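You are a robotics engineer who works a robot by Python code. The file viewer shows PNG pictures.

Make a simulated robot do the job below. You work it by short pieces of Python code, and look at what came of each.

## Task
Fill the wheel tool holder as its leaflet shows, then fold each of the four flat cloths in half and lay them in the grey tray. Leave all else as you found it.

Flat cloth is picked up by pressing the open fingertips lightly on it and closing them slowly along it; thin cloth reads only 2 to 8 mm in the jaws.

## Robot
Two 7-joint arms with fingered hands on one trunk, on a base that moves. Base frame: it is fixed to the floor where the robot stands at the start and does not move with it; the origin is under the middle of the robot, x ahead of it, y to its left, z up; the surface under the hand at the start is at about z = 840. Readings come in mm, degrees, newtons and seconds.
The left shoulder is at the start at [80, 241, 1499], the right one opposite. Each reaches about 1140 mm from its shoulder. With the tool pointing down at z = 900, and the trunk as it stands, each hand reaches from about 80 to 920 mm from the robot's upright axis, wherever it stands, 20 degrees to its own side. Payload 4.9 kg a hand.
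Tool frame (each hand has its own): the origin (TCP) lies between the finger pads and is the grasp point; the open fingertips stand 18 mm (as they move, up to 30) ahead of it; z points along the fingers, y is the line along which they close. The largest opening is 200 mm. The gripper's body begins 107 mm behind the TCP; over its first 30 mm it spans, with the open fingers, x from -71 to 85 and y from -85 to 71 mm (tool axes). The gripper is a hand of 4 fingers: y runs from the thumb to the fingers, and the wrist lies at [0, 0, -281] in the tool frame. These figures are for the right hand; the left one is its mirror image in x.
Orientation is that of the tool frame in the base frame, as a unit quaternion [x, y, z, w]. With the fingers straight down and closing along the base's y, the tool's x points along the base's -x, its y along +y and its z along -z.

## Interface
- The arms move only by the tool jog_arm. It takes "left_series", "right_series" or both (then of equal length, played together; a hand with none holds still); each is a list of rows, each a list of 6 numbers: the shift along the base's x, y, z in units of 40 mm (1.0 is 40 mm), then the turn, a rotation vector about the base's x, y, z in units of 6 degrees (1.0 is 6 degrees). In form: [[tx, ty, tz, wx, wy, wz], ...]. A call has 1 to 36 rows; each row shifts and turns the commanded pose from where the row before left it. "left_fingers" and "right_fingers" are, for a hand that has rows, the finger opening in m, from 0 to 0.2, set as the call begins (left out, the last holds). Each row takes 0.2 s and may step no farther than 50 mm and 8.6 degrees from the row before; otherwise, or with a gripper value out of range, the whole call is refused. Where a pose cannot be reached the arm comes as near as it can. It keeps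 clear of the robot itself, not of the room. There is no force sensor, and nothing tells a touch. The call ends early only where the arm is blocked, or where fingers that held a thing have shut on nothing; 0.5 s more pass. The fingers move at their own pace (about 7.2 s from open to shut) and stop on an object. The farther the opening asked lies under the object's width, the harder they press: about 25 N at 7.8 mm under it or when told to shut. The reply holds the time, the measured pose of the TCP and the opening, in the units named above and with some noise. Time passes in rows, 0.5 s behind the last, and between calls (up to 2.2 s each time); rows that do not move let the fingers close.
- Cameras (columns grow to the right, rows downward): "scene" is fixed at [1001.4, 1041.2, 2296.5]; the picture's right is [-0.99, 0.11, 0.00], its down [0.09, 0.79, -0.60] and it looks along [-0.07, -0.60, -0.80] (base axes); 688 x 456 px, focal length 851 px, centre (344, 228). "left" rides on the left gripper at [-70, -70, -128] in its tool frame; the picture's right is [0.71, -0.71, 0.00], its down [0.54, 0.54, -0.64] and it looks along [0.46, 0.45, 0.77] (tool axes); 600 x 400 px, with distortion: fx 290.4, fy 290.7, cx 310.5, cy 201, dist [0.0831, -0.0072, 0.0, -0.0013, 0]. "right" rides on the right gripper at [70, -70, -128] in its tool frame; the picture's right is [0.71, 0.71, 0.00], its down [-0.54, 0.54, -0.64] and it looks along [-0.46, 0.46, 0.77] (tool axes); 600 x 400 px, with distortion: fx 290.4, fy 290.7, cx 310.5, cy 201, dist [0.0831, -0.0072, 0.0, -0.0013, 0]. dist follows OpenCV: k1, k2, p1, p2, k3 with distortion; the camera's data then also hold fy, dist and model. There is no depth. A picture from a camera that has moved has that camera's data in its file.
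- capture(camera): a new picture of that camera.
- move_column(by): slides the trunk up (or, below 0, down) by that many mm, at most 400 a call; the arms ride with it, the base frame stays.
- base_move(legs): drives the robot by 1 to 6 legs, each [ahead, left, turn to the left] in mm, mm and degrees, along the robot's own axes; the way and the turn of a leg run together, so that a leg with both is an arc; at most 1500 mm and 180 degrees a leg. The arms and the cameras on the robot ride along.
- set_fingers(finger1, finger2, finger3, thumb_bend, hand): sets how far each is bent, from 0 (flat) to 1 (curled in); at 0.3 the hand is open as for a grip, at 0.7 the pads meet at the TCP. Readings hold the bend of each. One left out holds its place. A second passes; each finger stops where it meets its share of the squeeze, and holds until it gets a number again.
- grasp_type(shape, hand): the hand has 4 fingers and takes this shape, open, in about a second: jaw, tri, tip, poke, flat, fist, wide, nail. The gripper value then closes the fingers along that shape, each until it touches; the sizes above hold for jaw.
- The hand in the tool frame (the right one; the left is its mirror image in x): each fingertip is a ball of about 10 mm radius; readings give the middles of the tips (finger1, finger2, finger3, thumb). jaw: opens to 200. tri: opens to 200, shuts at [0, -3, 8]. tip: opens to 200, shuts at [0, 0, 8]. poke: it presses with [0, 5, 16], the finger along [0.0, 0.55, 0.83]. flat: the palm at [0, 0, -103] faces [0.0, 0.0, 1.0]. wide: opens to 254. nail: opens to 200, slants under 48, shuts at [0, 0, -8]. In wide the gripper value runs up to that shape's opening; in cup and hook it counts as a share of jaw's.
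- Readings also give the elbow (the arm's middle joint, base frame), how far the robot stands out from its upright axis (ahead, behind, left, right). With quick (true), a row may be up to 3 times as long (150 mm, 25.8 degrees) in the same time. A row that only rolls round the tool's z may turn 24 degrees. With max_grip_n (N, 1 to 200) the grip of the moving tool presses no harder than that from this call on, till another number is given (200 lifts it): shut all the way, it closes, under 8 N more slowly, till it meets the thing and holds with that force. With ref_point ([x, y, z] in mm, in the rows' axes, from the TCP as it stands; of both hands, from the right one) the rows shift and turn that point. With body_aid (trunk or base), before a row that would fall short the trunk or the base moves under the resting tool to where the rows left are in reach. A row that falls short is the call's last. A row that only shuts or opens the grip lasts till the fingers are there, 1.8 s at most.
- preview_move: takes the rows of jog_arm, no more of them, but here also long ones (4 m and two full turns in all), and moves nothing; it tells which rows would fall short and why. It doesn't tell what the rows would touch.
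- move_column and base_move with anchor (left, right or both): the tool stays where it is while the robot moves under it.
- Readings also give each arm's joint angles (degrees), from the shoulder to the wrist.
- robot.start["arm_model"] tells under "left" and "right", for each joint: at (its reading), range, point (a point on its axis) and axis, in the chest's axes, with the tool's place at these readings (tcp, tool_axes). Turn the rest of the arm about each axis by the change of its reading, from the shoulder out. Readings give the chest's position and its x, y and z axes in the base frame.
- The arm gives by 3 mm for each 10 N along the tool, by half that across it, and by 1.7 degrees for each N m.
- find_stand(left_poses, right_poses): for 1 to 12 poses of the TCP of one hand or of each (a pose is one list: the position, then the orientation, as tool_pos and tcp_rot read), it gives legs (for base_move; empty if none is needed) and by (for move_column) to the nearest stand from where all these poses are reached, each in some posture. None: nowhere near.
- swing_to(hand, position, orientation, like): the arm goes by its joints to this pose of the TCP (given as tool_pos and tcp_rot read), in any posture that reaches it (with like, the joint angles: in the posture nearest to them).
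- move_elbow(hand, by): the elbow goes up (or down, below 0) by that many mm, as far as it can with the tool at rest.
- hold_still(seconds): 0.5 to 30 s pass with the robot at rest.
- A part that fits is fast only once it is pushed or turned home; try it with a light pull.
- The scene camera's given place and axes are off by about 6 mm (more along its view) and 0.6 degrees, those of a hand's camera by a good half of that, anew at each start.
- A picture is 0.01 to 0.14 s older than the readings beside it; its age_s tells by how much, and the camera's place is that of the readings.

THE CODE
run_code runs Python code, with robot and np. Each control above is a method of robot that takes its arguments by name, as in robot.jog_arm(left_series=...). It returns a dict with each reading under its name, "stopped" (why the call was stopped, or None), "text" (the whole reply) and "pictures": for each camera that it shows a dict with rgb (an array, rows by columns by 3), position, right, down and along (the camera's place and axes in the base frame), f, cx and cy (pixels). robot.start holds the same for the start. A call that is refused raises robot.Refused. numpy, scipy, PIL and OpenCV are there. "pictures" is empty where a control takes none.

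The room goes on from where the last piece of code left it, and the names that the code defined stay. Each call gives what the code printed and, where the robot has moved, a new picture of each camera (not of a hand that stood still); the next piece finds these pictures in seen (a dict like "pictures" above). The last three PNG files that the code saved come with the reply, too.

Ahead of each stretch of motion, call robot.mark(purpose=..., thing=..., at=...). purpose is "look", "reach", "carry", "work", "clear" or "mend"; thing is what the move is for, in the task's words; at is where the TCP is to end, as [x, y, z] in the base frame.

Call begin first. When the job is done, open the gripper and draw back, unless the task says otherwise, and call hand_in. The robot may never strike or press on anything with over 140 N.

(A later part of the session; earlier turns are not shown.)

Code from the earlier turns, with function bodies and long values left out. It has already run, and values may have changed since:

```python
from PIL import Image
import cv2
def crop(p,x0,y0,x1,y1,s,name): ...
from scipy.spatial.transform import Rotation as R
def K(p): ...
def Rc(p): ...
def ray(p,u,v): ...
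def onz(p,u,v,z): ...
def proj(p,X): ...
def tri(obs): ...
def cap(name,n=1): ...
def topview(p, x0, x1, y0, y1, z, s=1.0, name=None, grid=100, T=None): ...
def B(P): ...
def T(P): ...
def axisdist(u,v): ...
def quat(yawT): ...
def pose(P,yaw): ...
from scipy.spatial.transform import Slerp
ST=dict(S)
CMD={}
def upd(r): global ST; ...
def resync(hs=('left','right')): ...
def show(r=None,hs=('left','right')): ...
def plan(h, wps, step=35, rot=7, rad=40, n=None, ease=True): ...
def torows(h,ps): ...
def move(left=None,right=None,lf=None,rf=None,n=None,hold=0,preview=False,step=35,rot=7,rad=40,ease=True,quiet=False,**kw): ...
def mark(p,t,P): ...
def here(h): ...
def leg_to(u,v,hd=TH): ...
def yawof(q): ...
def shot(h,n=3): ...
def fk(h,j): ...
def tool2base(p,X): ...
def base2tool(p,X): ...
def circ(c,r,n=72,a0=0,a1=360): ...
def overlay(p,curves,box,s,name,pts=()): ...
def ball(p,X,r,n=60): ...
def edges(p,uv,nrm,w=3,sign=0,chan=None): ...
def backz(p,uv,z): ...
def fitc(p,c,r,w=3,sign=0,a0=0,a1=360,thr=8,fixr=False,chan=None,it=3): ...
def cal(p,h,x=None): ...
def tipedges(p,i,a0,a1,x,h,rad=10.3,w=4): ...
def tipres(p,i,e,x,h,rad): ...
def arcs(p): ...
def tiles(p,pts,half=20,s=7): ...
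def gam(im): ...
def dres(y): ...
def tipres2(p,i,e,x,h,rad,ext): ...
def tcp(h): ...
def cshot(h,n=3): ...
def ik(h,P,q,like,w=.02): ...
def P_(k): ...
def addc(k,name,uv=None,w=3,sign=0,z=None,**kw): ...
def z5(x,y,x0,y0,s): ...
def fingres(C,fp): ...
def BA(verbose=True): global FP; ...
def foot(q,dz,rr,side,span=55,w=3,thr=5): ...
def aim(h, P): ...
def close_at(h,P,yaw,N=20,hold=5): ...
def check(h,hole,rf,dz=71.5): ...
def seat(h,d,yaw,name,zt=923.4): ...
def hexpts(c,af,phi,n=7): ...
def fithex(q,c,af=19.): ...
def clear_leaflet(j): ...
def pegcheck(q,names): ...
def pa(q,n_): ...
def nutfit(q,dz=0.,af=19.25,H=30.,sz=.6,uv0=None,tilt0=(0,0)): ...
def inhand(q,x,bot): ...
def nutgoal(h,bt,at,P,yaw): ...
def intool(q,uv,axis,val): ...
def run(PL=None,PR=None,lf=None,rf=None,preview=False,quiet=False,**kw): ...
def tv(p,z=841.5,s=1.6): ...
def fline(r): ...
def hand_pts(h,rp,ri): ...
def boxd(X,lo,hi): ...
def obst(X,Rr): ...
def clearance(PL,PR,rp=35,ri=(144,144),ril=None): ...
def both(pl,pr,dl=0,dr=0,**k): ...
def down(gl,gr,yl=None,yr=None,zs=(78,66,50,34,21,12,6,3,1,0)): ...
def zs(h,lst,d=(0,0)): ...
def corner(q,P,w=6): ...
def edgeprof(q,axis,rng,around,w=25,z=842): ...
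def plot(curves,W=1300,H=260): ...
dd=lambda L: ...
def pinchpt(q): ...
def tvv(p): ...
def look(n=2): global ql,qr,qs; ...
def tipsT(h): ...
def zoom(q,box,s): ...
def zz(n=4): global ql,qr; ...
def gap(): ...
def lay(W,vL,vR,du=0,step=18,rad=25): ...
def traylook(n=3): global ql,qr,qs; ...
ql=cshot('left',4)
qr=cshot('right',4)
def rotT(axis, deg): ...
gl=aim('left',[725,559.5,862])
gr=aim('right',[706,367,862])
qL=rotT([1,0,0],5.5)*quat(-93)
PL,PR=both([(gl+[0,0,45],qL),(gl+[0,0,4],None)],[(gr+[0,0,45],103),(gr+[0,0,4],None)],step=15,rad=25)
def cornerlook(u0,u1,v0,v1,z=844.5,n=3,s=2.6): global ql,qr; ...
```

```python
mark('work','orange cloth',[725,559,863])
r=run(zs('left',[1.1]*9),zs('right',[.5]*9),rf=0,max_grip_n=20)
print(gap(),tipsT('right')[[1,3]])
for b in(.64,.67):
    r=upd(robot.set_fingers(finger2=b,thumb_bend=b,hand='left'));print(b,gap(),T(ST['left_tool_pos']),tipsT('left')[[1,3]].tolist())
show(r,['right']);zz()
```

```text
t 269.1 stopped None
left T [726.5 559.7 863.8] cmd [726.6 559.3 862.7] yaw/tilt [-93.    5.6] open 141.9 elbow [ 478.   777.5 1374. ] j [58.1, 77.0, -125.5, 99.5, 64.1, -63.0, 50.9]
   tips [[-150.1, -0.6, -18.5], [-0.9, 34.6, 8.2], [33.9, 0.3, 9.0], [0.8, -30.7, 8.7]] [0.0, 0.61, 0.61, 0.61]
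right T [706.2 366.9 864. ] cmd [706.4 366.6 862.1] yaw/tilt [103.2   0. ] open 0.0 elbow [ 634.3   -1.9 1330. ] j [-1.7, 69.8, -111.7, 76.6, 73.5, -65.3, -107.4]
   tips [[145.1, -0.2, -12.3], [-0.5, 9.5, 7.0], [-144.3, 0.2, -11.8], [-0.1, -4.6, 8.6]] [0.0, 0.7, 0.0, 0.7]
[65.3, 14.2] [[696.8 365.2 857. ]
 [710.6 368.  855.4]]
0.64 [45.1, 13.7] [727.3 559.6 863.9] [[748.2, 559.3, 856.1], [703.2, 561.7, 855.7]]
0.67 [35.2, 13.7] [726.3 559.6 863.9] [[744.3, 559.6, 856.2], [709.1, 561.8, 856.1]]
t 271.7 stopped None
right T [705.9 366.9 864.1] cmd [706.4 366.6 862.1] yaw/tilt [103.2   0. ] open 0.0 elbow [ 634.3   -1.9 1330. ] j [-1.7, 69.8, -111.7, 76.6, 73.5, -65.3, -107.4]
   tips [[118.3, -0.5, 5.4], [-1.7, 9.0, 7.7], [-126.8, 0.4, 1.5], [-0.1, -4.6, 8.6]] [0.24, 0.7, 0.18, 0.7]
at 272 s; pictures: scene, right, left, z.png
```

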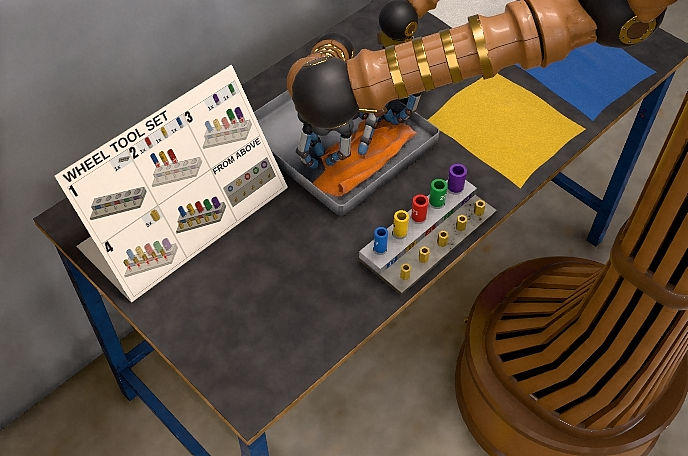

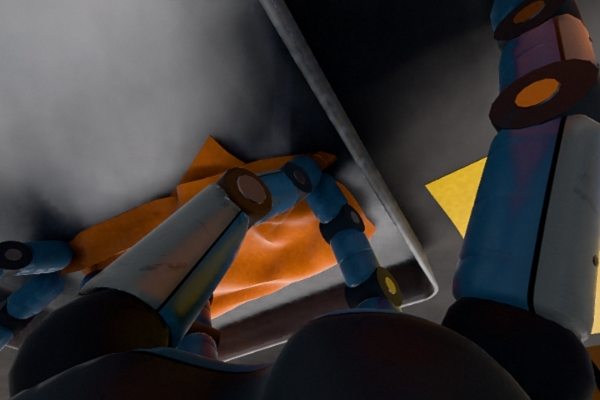

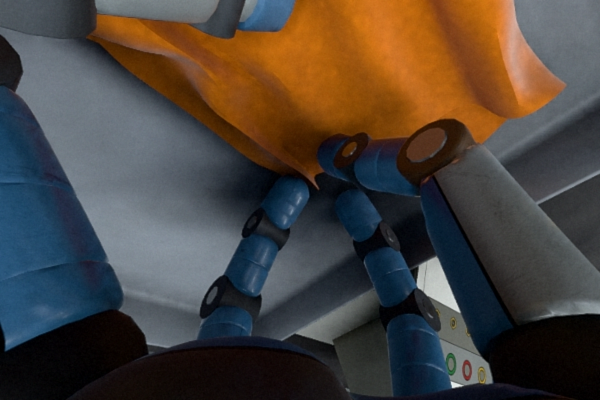

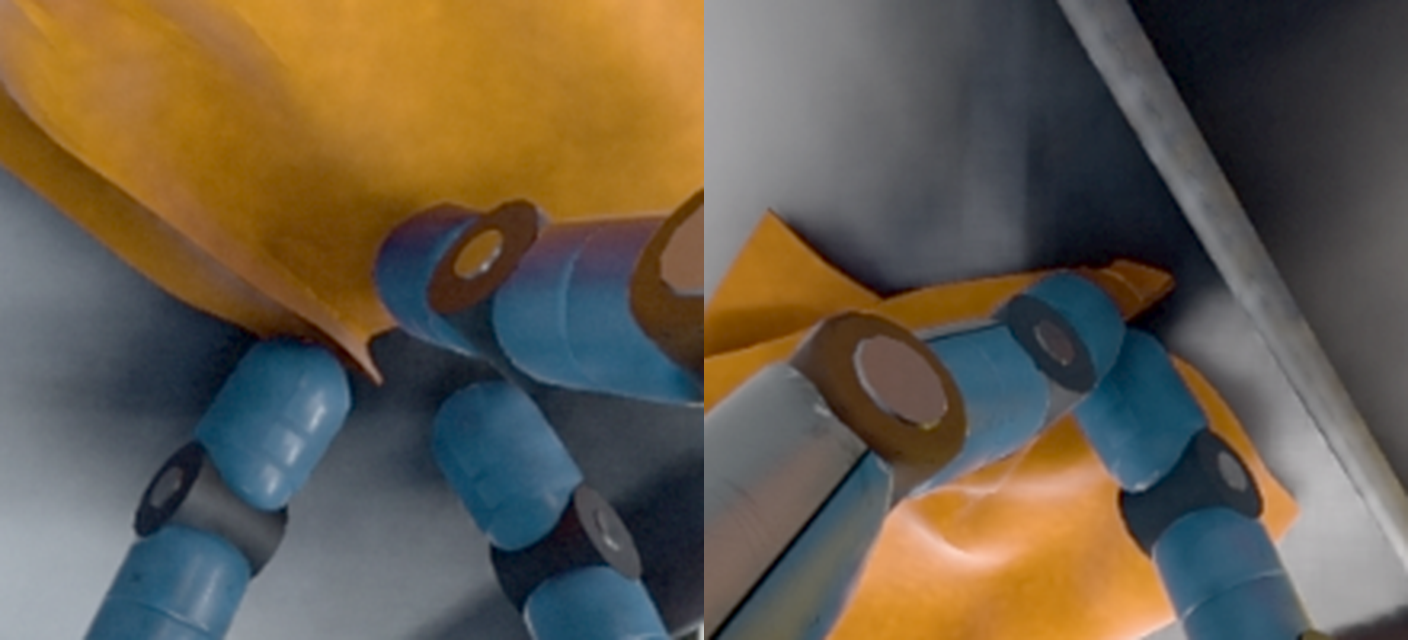

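```python
for b in(.70,.77):
    r=upd(robot.set_fingers(finger2=b,thumb_bend=b,hand='left'));print(b,gap(),T(ST['left_tool_pos']),tipsT('left')[[1,3]].tolist())
mark('carry','orange cloth',[740,590,1130])
r=run(zs('left',[3,8,15,22,27]),zs('right',[3,8,15,22,27]));print(gap());zz()
```

```text
0.7 [19.4, 13.7] [727.3 559.6 864.5] [[736.7, 560.1, 855.6], [717.4, 561.0, 857.3]]
0.77 [18.0, 13.7] [726.6 559.7 863.8] [[736.2, 558.8, 856.3], [718.2, 560.1, 857.5]]
t 275.3 stopped None
left T [726.9 559.9 890.2] cmd [726.6 559.3 889.7] yaw/tilt [-93.    5.6] open 141.2 elbow [ 475.  785. 1390.] j [59.1, 78.9, -124.0, 102.4, 65.2, -64.8, 51.3]
   tips [[-153.8, 0.1, -20.6], [-0.4, 10.3, 8.1], [33.9, 0.3, 9.0], [0.3, -7.1, 5.2]] [0.0, 0.7, 0.61, 0.69]
right T [706.1 366.6 888.7] cmd [706.4 366.6 889.1] yaw/tilt [103.2   0.1] open 0.0 elbow [ 640.1   -9.  1342. ] j [-0.6, 71.4, -110.6, 79.6, 73.9, -67.2, -106.4]
   tips [[118.1, -0.2, 5.0], [-0.5, 7.8, 7.5], [-127.5, -0.1, 1.1], [-0.4, -6.0, 9.0]] [0.24, 0.7, 0.18, 0.7]
[17.7, 13.9]
at 275 s; pictures: scene, right, left, z.png
```

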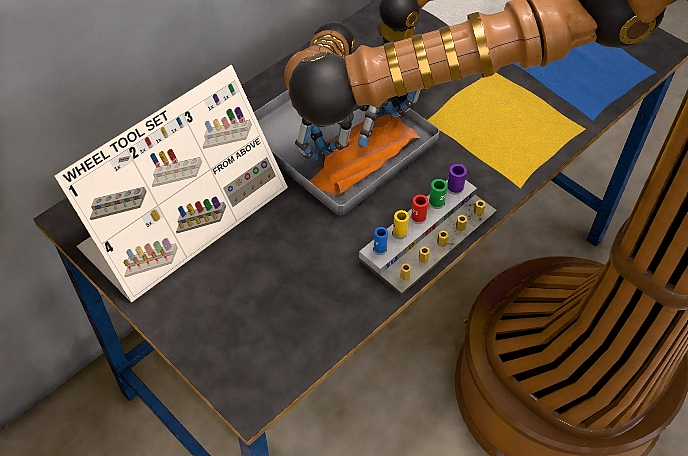

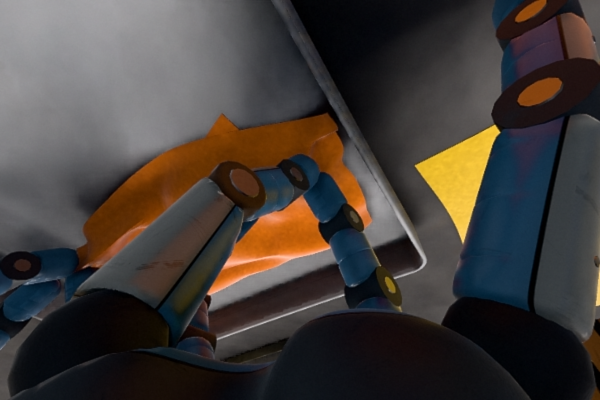

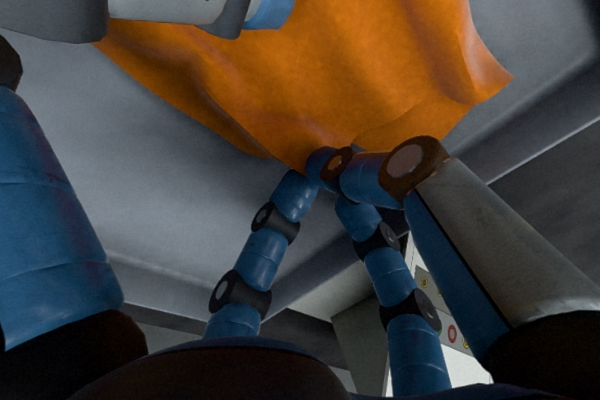

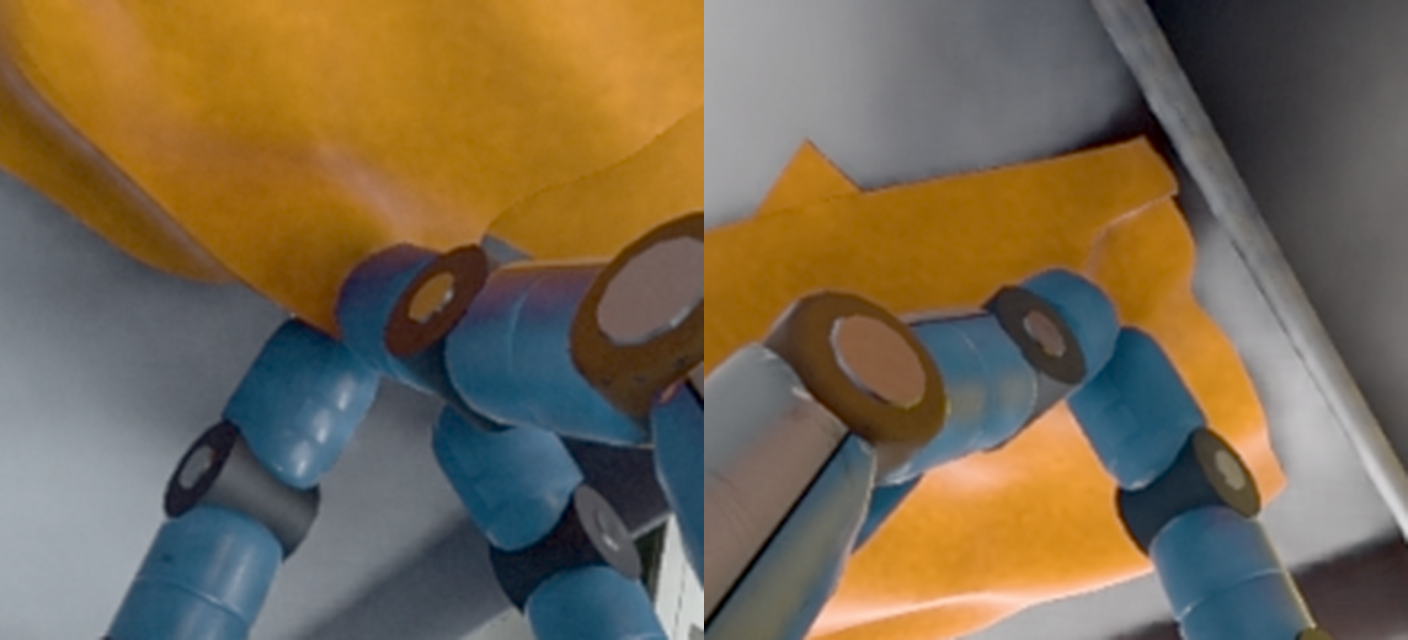

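```python
qr=cshot('right',6);qs=cshot('scene',6)
a=gam(topview(qr,590,790,320,520,845,3.6,None,T=B,grid=25));b=topview(qs,590,790,320,520,845,3.6,None,T=B,grid=25)
Image.fromarray(np.hstack([a,b])).save('t.png')
Image.fromarray(zoom(qr,(170,90,400,300),5)).save('z.png')
```

```text
at 275 s; pictures: t.png, z.png
```

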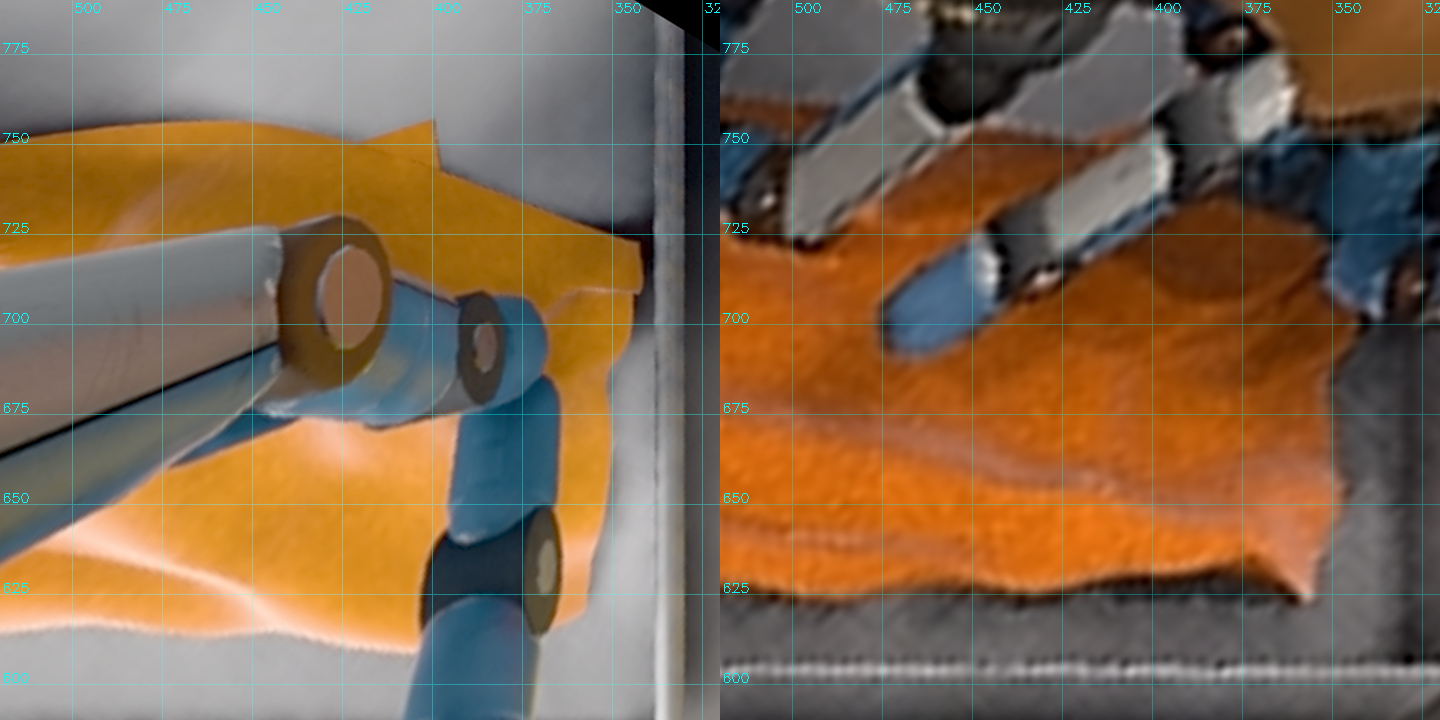

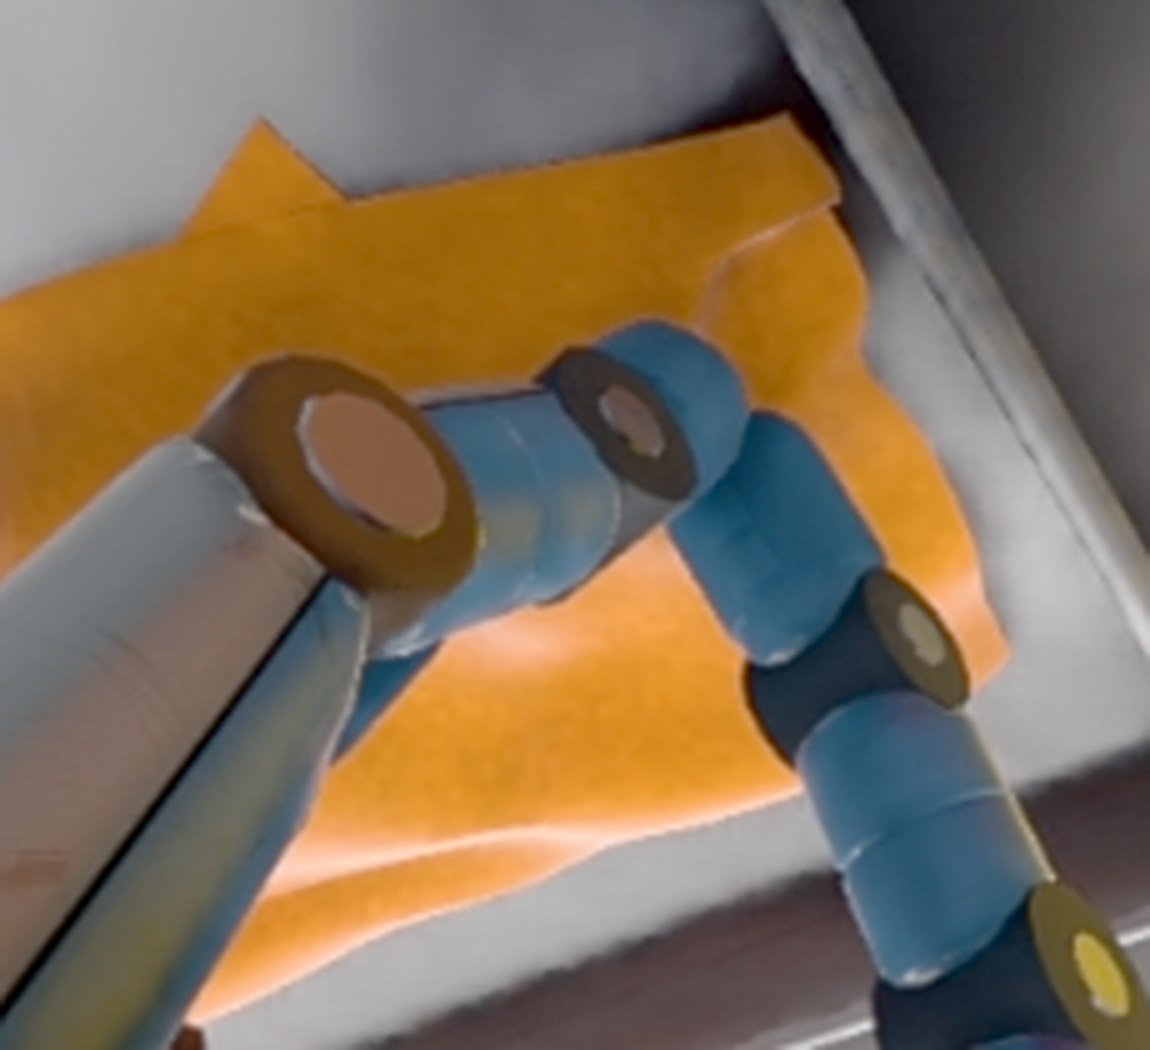

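```python
gr=np.array([693.2,365,862.2]);q0=quat(97)
p0=here('right')
PR=[(B(p0+(gr+[0,0,16]-p0)*a),Slerp([0,1],R.concatenate([CMD['right'][1],q0]))(a)) for a in np.linspace(0,1,9)[1:]]+[(B(gr+[0,0,z]),q0) for z in(10,5,2,.5,0)]
PL=[CMD['left']]*len(PR)
clearance(PL,PR,rp=36,ri=(146,146),ril=(34,153));clearance(PL[-1:],PR[-1:],rp=10,ri=(146,146),ril=(34,153))
```

```text
{'l_tray': (29, 0), 'l_leaflet': (51, 0), 'r_tray': (12, 12), 'hands': (14, 0)}
{'l_tray': (29, 0), 'l_leaflet': (51, 0), 'r_tray': (14, 0), 'hands': (15, 0)}
at 275 s; pictures: none, as the robot has not moved
```

```python
mark('mend','orange cloth',[692,365,863])
r=run(None,PR,rf=52);print(tipsT('right')[[1,3]])
qr=cshot('right',3);ims=[zoom(qr,(200,80,400,260),2.4)]
for b in(.62,.65):
    r=upd(robot.set_fingers(finger1=0,finger3=0,finger2=b,thumb_bend=b,hand='right'));print(b,gap(),T(ST['right_tool_pos']),tipsT('right')[[1,3]].tolist())
    qr=cshot('right',3);ims.append(zoom(qr,(200,80,400,260),2.4))
Image.fromarray(np.hstack(ims)).save('z.png')
```

```text
t 278.3 stopped None
right T [692.1 365.2 863.1] cmd [693.2 365.  862.2] yaw/tilt [97.2  0.1] open 52.7 elbow [ 633.6   -7.7 1326. ] j [-0.9, 69.3, -111.8, 79.1, 71.8, -65.7, -99.3]
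   tips [[145.8, -0.3, -13.5], [-0.1, 36.6, 7.8], [-146.0, 0.4, -13.0], [0.3, -35.7, 7.4]] [0.0, 0.6, 0.0, 0.59]
[[655.8 360.8 855.3]
 [727.5 369.4 855.7]]
0.62 [17.7, 60.3] [692.5 365.3 862.3] [[663.2, 361.7, 855.6], [723.0, 369.5, 855.5]]
0.65 [17.7, 48.5] [692.  365.3 862.8] [[665.4, 362.0, 854.7], [713.5, 368.5, 855.9]]
at 281 s; pictures: scene, right, z.png
```

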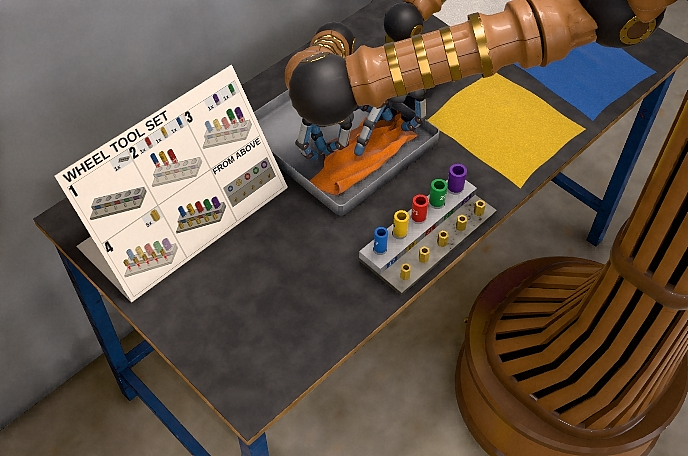

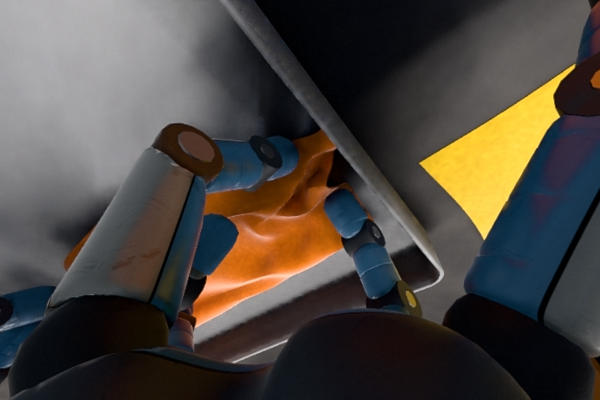

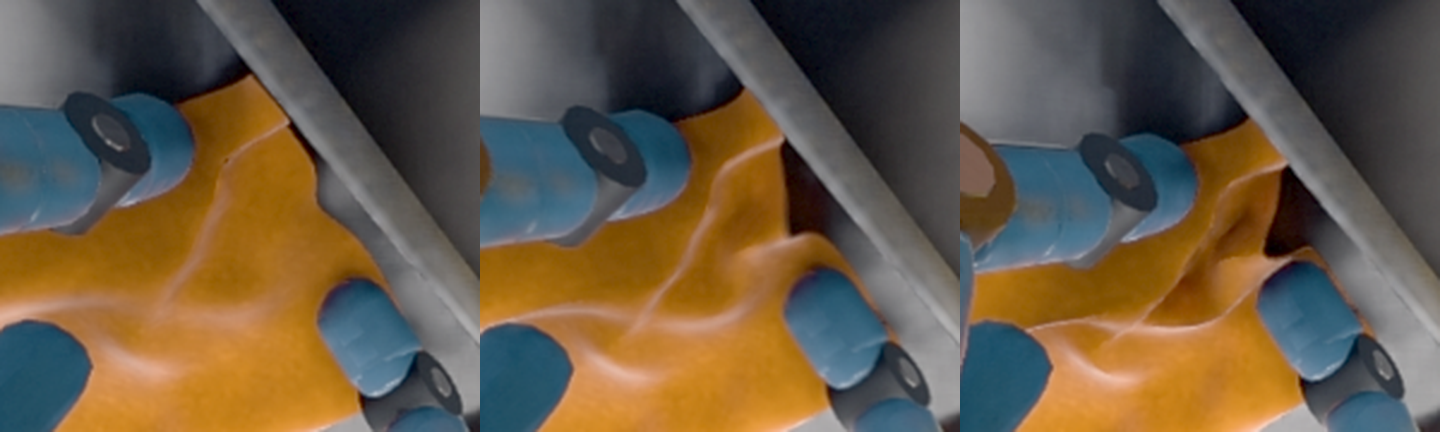

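```python
ims=[]
for b in(.68,.71,.77):
    r=upd(robot.set_fingers(finger2=b,thumb_bend=b,hand='right'));print(b,gap(),T(ST['right_tool_pos']),tipsT('right')[[1,3]].tolist())
    qr=cshot('right',3);ims.append(zoom(qr,(220,100,400,260),2.7))
Image.fromarray(np.hstack(ims)).save('z.png')
```

```text
0.68 [17.7, 34.7] [691.6 365.3 862.5] [[672.5, 363.2, 856.0], [707.0, 367.2, 855.0]]
0.71 [17.7, 21.3] [691.2 365.4 863.6] [[680.9, 364.0, 855.4], [701.9, 367.1, 856.1]]
0.77 [17.7, 22.0] [692.8 365.5 864.1] [[680.2, 364.1, 855.1], [701.9, 367.4, 857.4]]
at 285 s; pictures: scene, z.png
```

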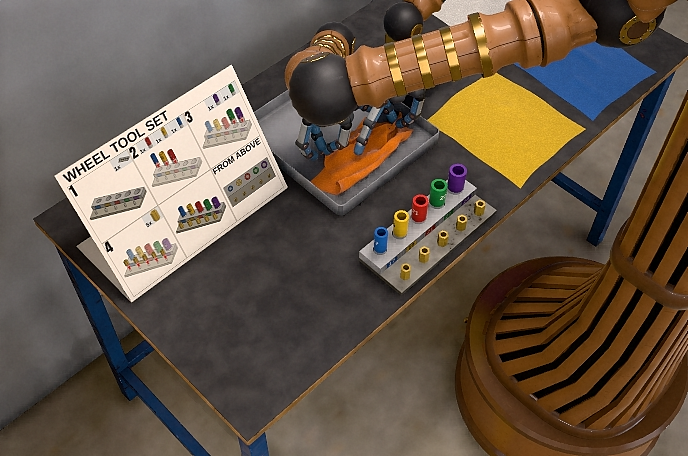

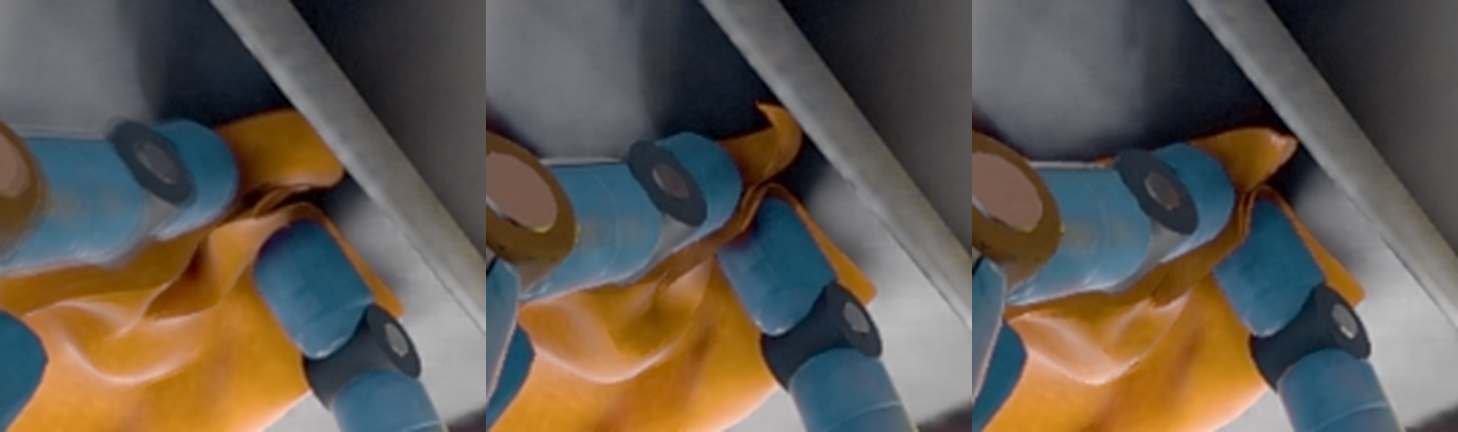

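```python
qL2=rotT([1,0,0],5.5)*quat(-80)
PL,PR=both([([730,562,930],None),([760,574,1020],qL2),([778,582,1112],None)],[([697,364,903],None),([752,361,993],100),([780,358,1085],None)],step=22,rad=40)
clearance(PL,PR,rp=10,ri=(146,146),ril=(34,150))
run(PL,PR,preview=True)
```

```text
{'l_tray': (33, 0), 'l_leaflet': (53, 0), 'r_tray': (15, 0), 'hands': (13, 13)}
every row is in reach
left fingertips at the last pose, as now bent (base frame): [[834.0, -370.0, 1119.0], [947.0, -262.0, 1105.0], [961.0, -230.0, 1106.0], [933.0, -250.0, 1106.0]]
right fingertips at the last pose, as now bent (base frame): [[668.0, -498.0, 1095.0], [753.0, -386.0, 1075.0], [855.0, -289.0, 1094.0], [767.0, -399.0, 1078.0]]
at 285 s; pictures: scene
```

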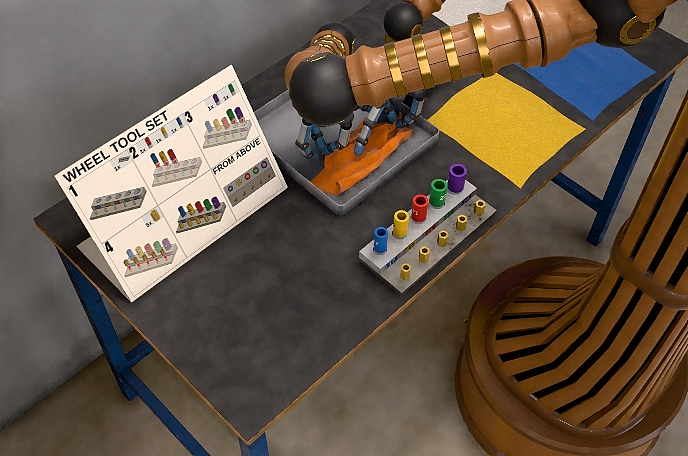

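```python
PL,PR=both([([730,562,930],None),([760,574,1020],qL2),([778,581,1112],None)],[([697,364,903],None),([752,362,993],100),([780,361,1085],None)],step=22,rad=40)
mark('carry','orange cloth',[778,581,1112])
r=run(PL,PR);print(gap())
qs=cshot('scene',3);crop(qs,240,30,460,210,5,'s.png')
```

```text
t 287.8 stopped None
left T [ 778.3  579.5 1112.4] cmd [ 778.  581. 1112.] yaw/tilt [-80.2   5.3] open 141.2 elbow [ 468.2  805.5 1519. ] j [61.9, 94.3, -106.7, 108.3, 84.9, -76.6, 56.9]
   tips [[-153.8, 0.1, -20.6], [-0.4, 10.3, 8.1], [33.9, 0.3, 9.0], [0.3, -7.1, 5.2]] [0.0, 0.7, 0.61, 0.69]
right T [ 778.7  362.6 1085.2] cmd [ 780.  361. 1085.] yaw/tilt [100.    0.1] open 125.8 elbow [ 667.5  -34.2 1453. ] j [2.8, 85.3, -100.8, 83.1, 86.2, -78.5, -108.9]
   tips [[139.9, 0.4, -10.0], [-0.6, 16.4, 10.8], [-140.0, 0.5, -10.8], [0.0, -2.3, 3.3]] [0.0, 0.66, 0.0, 0.73]
[17.7, 20.2]
at 288 s; pictures: scene, right, left, s.png
```

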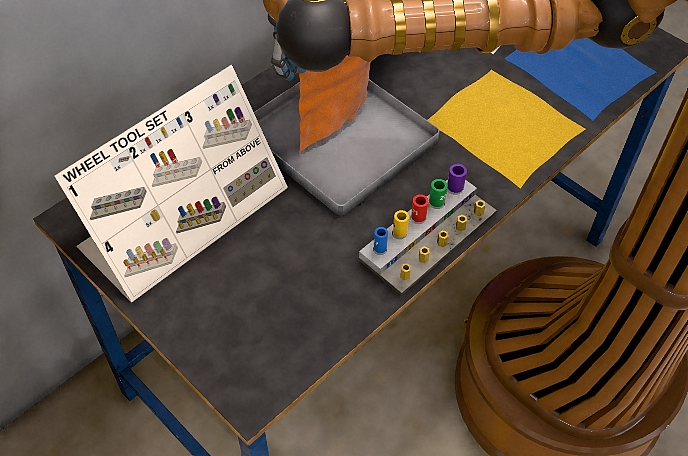

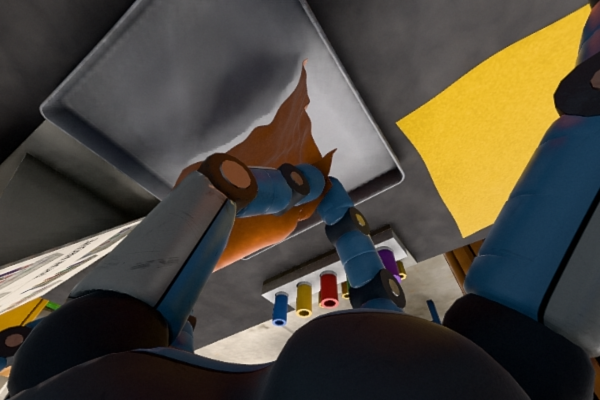

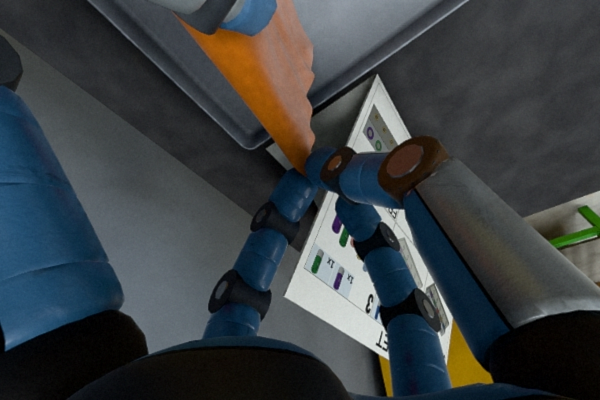

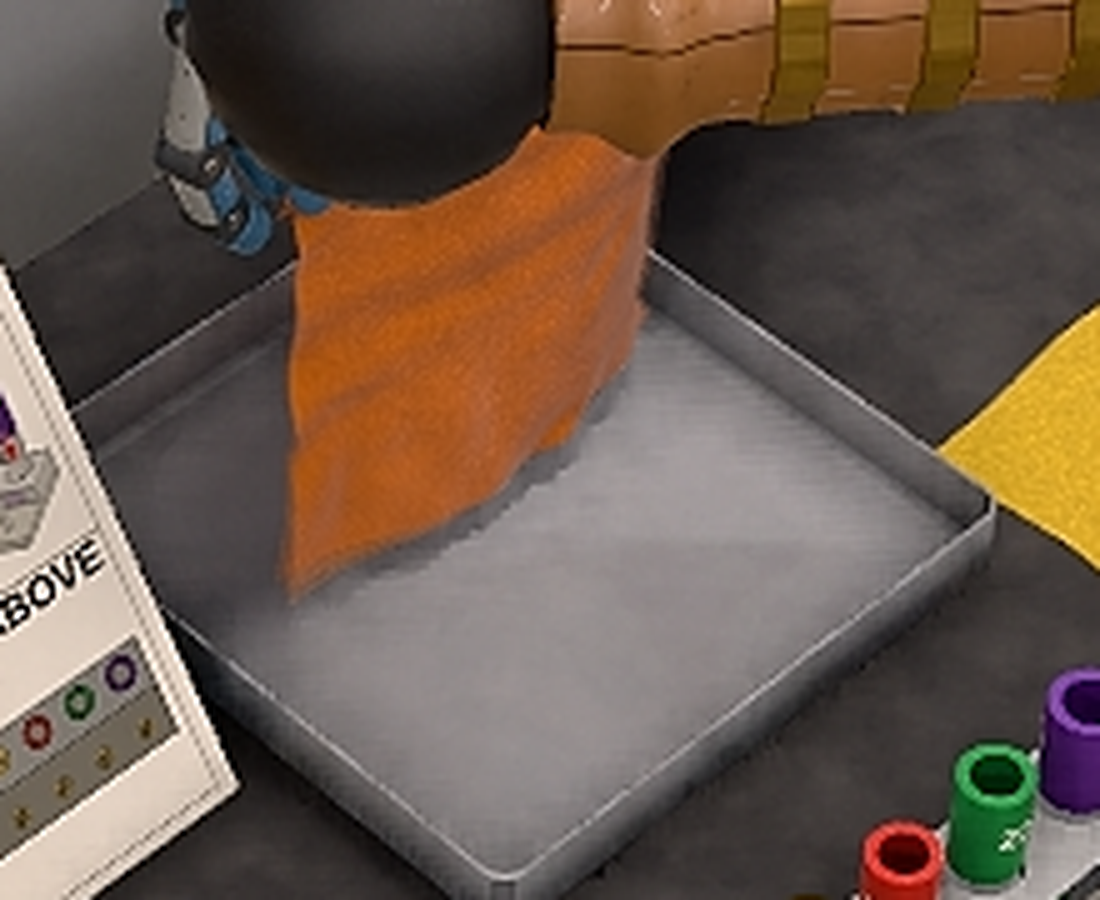

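```python
qs=cshot('scene',6);qr=cshot('right',4);ql=cshot('left',4)
crop(qs,270,50,400,170,9,'s.png')
Image.fromarray(np.hstack([zoom(ql,(170,0,400,220),3),zoom(qr,(160,40,390,260),3)])).save('z.png')
print(pinchpt(ql),pinchpt(qr))
for px in[(298.4,150.4),(366.4,102)]: print([np.round(T(onz(qs,*px,z))).tolist() for z in(850,860,870,880,890)])
print([np.round(T(onz(qr,306,59,z))).tolist() for z in(850,860,870,880,890)])
```

```text
[ 778.7  579.9 1105.9] [ 772.   361.6 1078. ]
[[783.0, 587.0, 850.0], [776.0, 593.0, 860.0], [770.0, 599.0, 870.0], [763.0, 605.0, 880.0], [756.0, 610.0, 890.0]]
[[784.0, 367.0, 850.0], [778.0, 375.0, 860.0], [771.0, 382.0, 870.0], [764.0, 389.0, 880.0], [757.0, 397.0, 890.0]]
[[789.0, 361.0, 850.0], [791.0, 359.0, 860.0], [793.0, 358.0, 870.0], [795.0, 356.0, 880.0], [797.0, 355.0, 890.0]]
at 290 s; pictures: s.png, z.png
```

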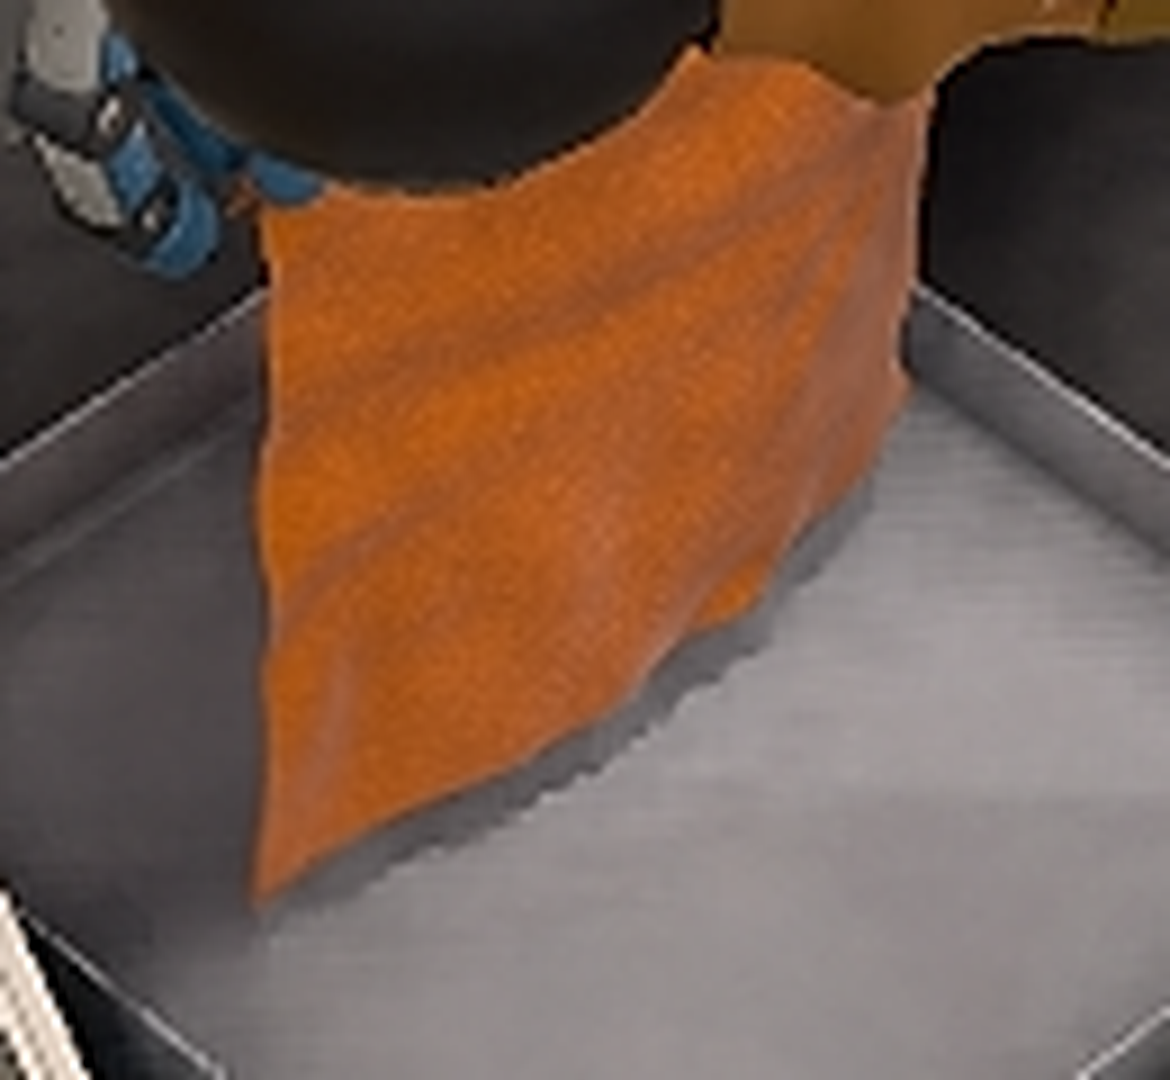

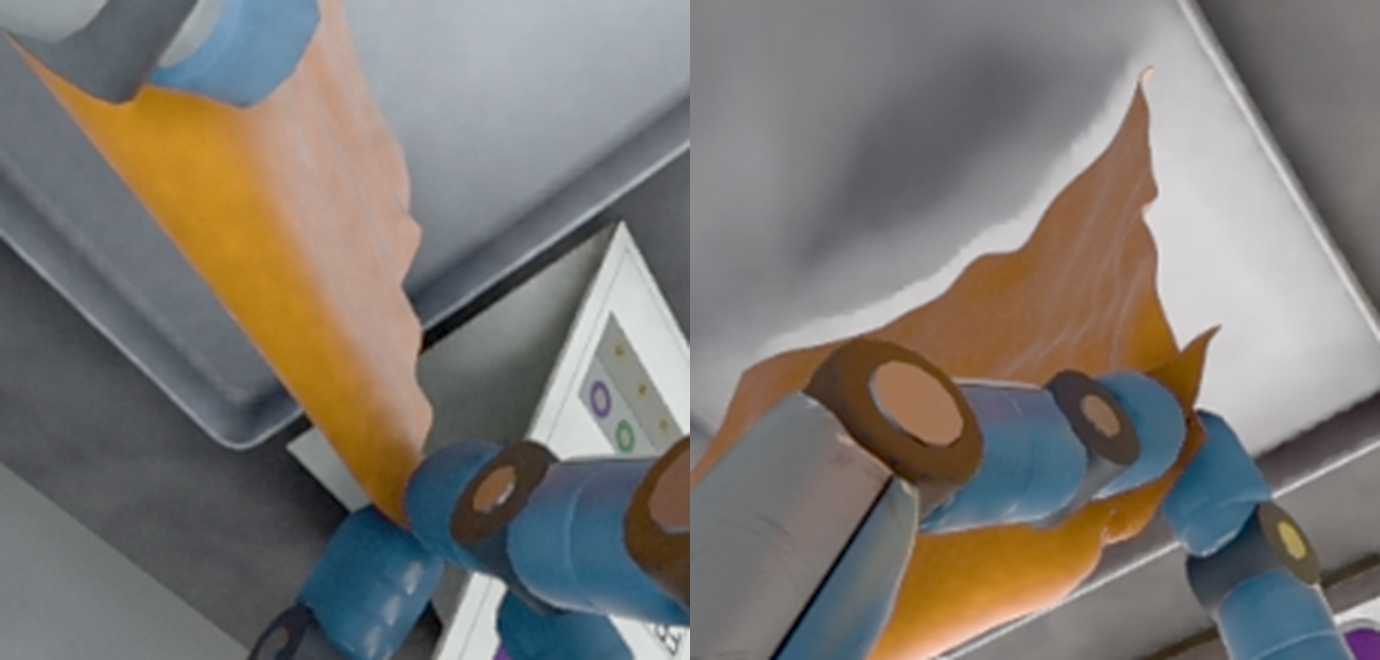

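```python
PL,PR=both([([772,580,1099],None),([620,580,962],None)],[([779,363,1059],None),([627,363,923],None)],step=16,rad=8)
clearance(PL,PR,rp=10,ri=(142,142),ril=(34,152))
print(np.round([np.r_[T(a[0]),T(b[0])] for a,b in zip(PL,PR)]))
run(PL,PR,preview=True)
```

```text
{'r_tray': (33, 16), 'hands': (-1, 2)}
[[ 776.  581. 1108.  780.  361. 1080.]
 [ 771.  580. 1099.  779.  362. 1070.]
 [ 761.  580. 1089.  775.  363. 1056.]
 [ 750.  580. 1079.  764.  363. 1046.]
 [ 739.  580. 1070.  753.  363. 1035.]
 [ 728.  580. 1060.  741.  363. 1025.]
 [ 718.  580. 1050.  730.  363. 1015.]
 [ 707.  580. 1040.  718.  363. 1005.]
 [ 696.  580. 1030.  707.  363.  995.]
 [ 685.  580. 1021.  696.  363.  984.]
 [ 674.  580. 1011.  684.  363.  974.]
 [ 663.  580. 1001.  673.  363.  964.]
 [ 653.  580.  991.  661.  363.  954.]
 [ 642.  580.  982.  650.  363.  943.]
 [ 631.  580.  972.  638.  363.  933.]
 [ 624.  580.  965.  631.  363.  926.]
 [ 620.  580.  962.  627.  363.  923.]]
every row is in reach
left fingertips at the last pose, as now bent (base frame): [[735.0, -247.0, 969.0], [847.0, -139.0, 954.0], [861.0, -107.0, 956.0], [834.0, -127.0, 956.0]]
right fingertips at the last pose, as now bent (base frame): [[578.0, -374.0, 933.0], [660.0, -259.0, 912.0], [766.0, -166.0, 933.0], [673.0, -271.0, 921.0]]
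at 290 s; pictures: scene
```

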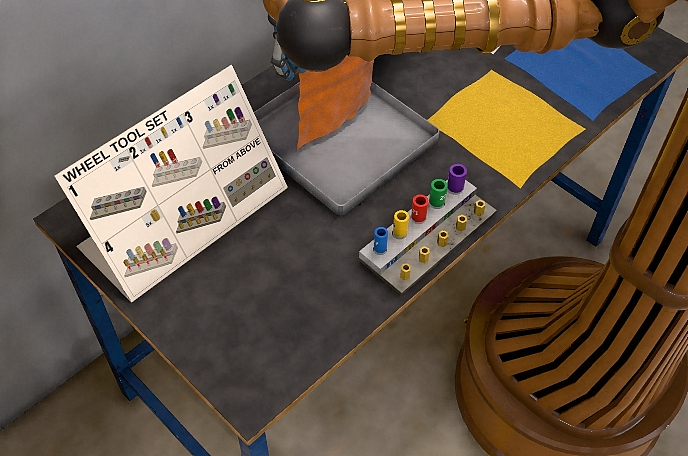

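```python
def sync(WL,WR,qL=None,qR=None,n=None,step=16,ease=True):
    # same timing for both hands; waypoints in table frame; orientation blended over the first leg
    A=np.vstack([here('left')]+list(WL)).astype(float);C=np.vstack([here('right')]+list(WR)).astype(float)
    L=np.maximum(np.linalg.norm(np.diff(A,axis=0),axis=1),np.linalg.norm(np.diff(C,axis=0),axis=1));cum=np.r_[0,np.cumsum(L)]
    n=n or int(np.ceil(cum[-1]/step))+2;w=np.ones(n)
    if ease and n>=4:w[0]=w[-1]=1/3;w[1]=w[-2]=2/3
    tt=np.clip(np.cumsum(w)/w.sum()*cum[-1],0,cum[-1]);out=[]
    for h,X,q in(('left',A,qL),('right',C,qR)):
        q0=CMD[h][1];sl=Slerp([0,1],R.concatenate([q0,q if q is not None else q0]))
        out.append([(B(np.array([np.interp(t,cum,X[:,k]) for k in range(3)])),sl(min(1,t/max(cum[1],40) if cum[-1]>40 else t/cum[-1]))) for t in tt])
    return out
def minclear(PL,PR,**k):
    import io,contextlib
    f=io.StringIO()
    with contextlib.redirect_stdout(f): clearance(PL,PR,**k)
    d=eval(f.getvalue());print(d);return min([v[0] for v in d.values()]+[60])
qL2=rotT([1,0,0],5.5)*quat(-77)
PL,PR=sync([(772,580,1099),(620,580,962)],[(776,363,1060),(625,363,923)],qL2,quat(103))
if minclear(PL,PR,rp=10,ri=(142,142),ril=(34,152))>=6:
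    mark('work','orange cloth',[620,580,962])
    r=run(PL,PR);print(gap());traylook()
```

```text
{'r_tray': (33, 16), 'hands': (13, 0)}
t 294.1 stopped None
left T [619.9 578.9 962.7] cmd [620. 580. 962.] yaw/tilt [-77.1   5.4] open 141.2 elbow [ 391.1  841.7 1437. ] j [72.1, 85.3, -124.6, 123.4, 61.7, -69.3, 72.8]
   tips [[-153.8, 0.1, -20.6], [-0.4, 10.3, 8.1], [33.9, 0.3, 9.0], [0.3, -7.1, 5.2]] [0.0, 0.7, 0.61, 0.69]
right T [624.3 363.8 923.4] cmd [625. 363. 923.] yaw/tilt [103.2   0.3] open 125.8 elbow [ 646.3  -24.  1356.9] j [1.3, 73.7, -112.0, 94.9, 70.4, -70.6, -93.1]
   tips [[139.9, 0.4, -10.0], [-0.3, 15.9, 11.1], [-140.0, 0.5, -10.8], [0.3, -0.5, 1.3]] [0.0, 0.66, 0.0, 0.74]
[17.7, 19.1]
at 294 s; pictures: scene, right, left, s.png, t.png
```

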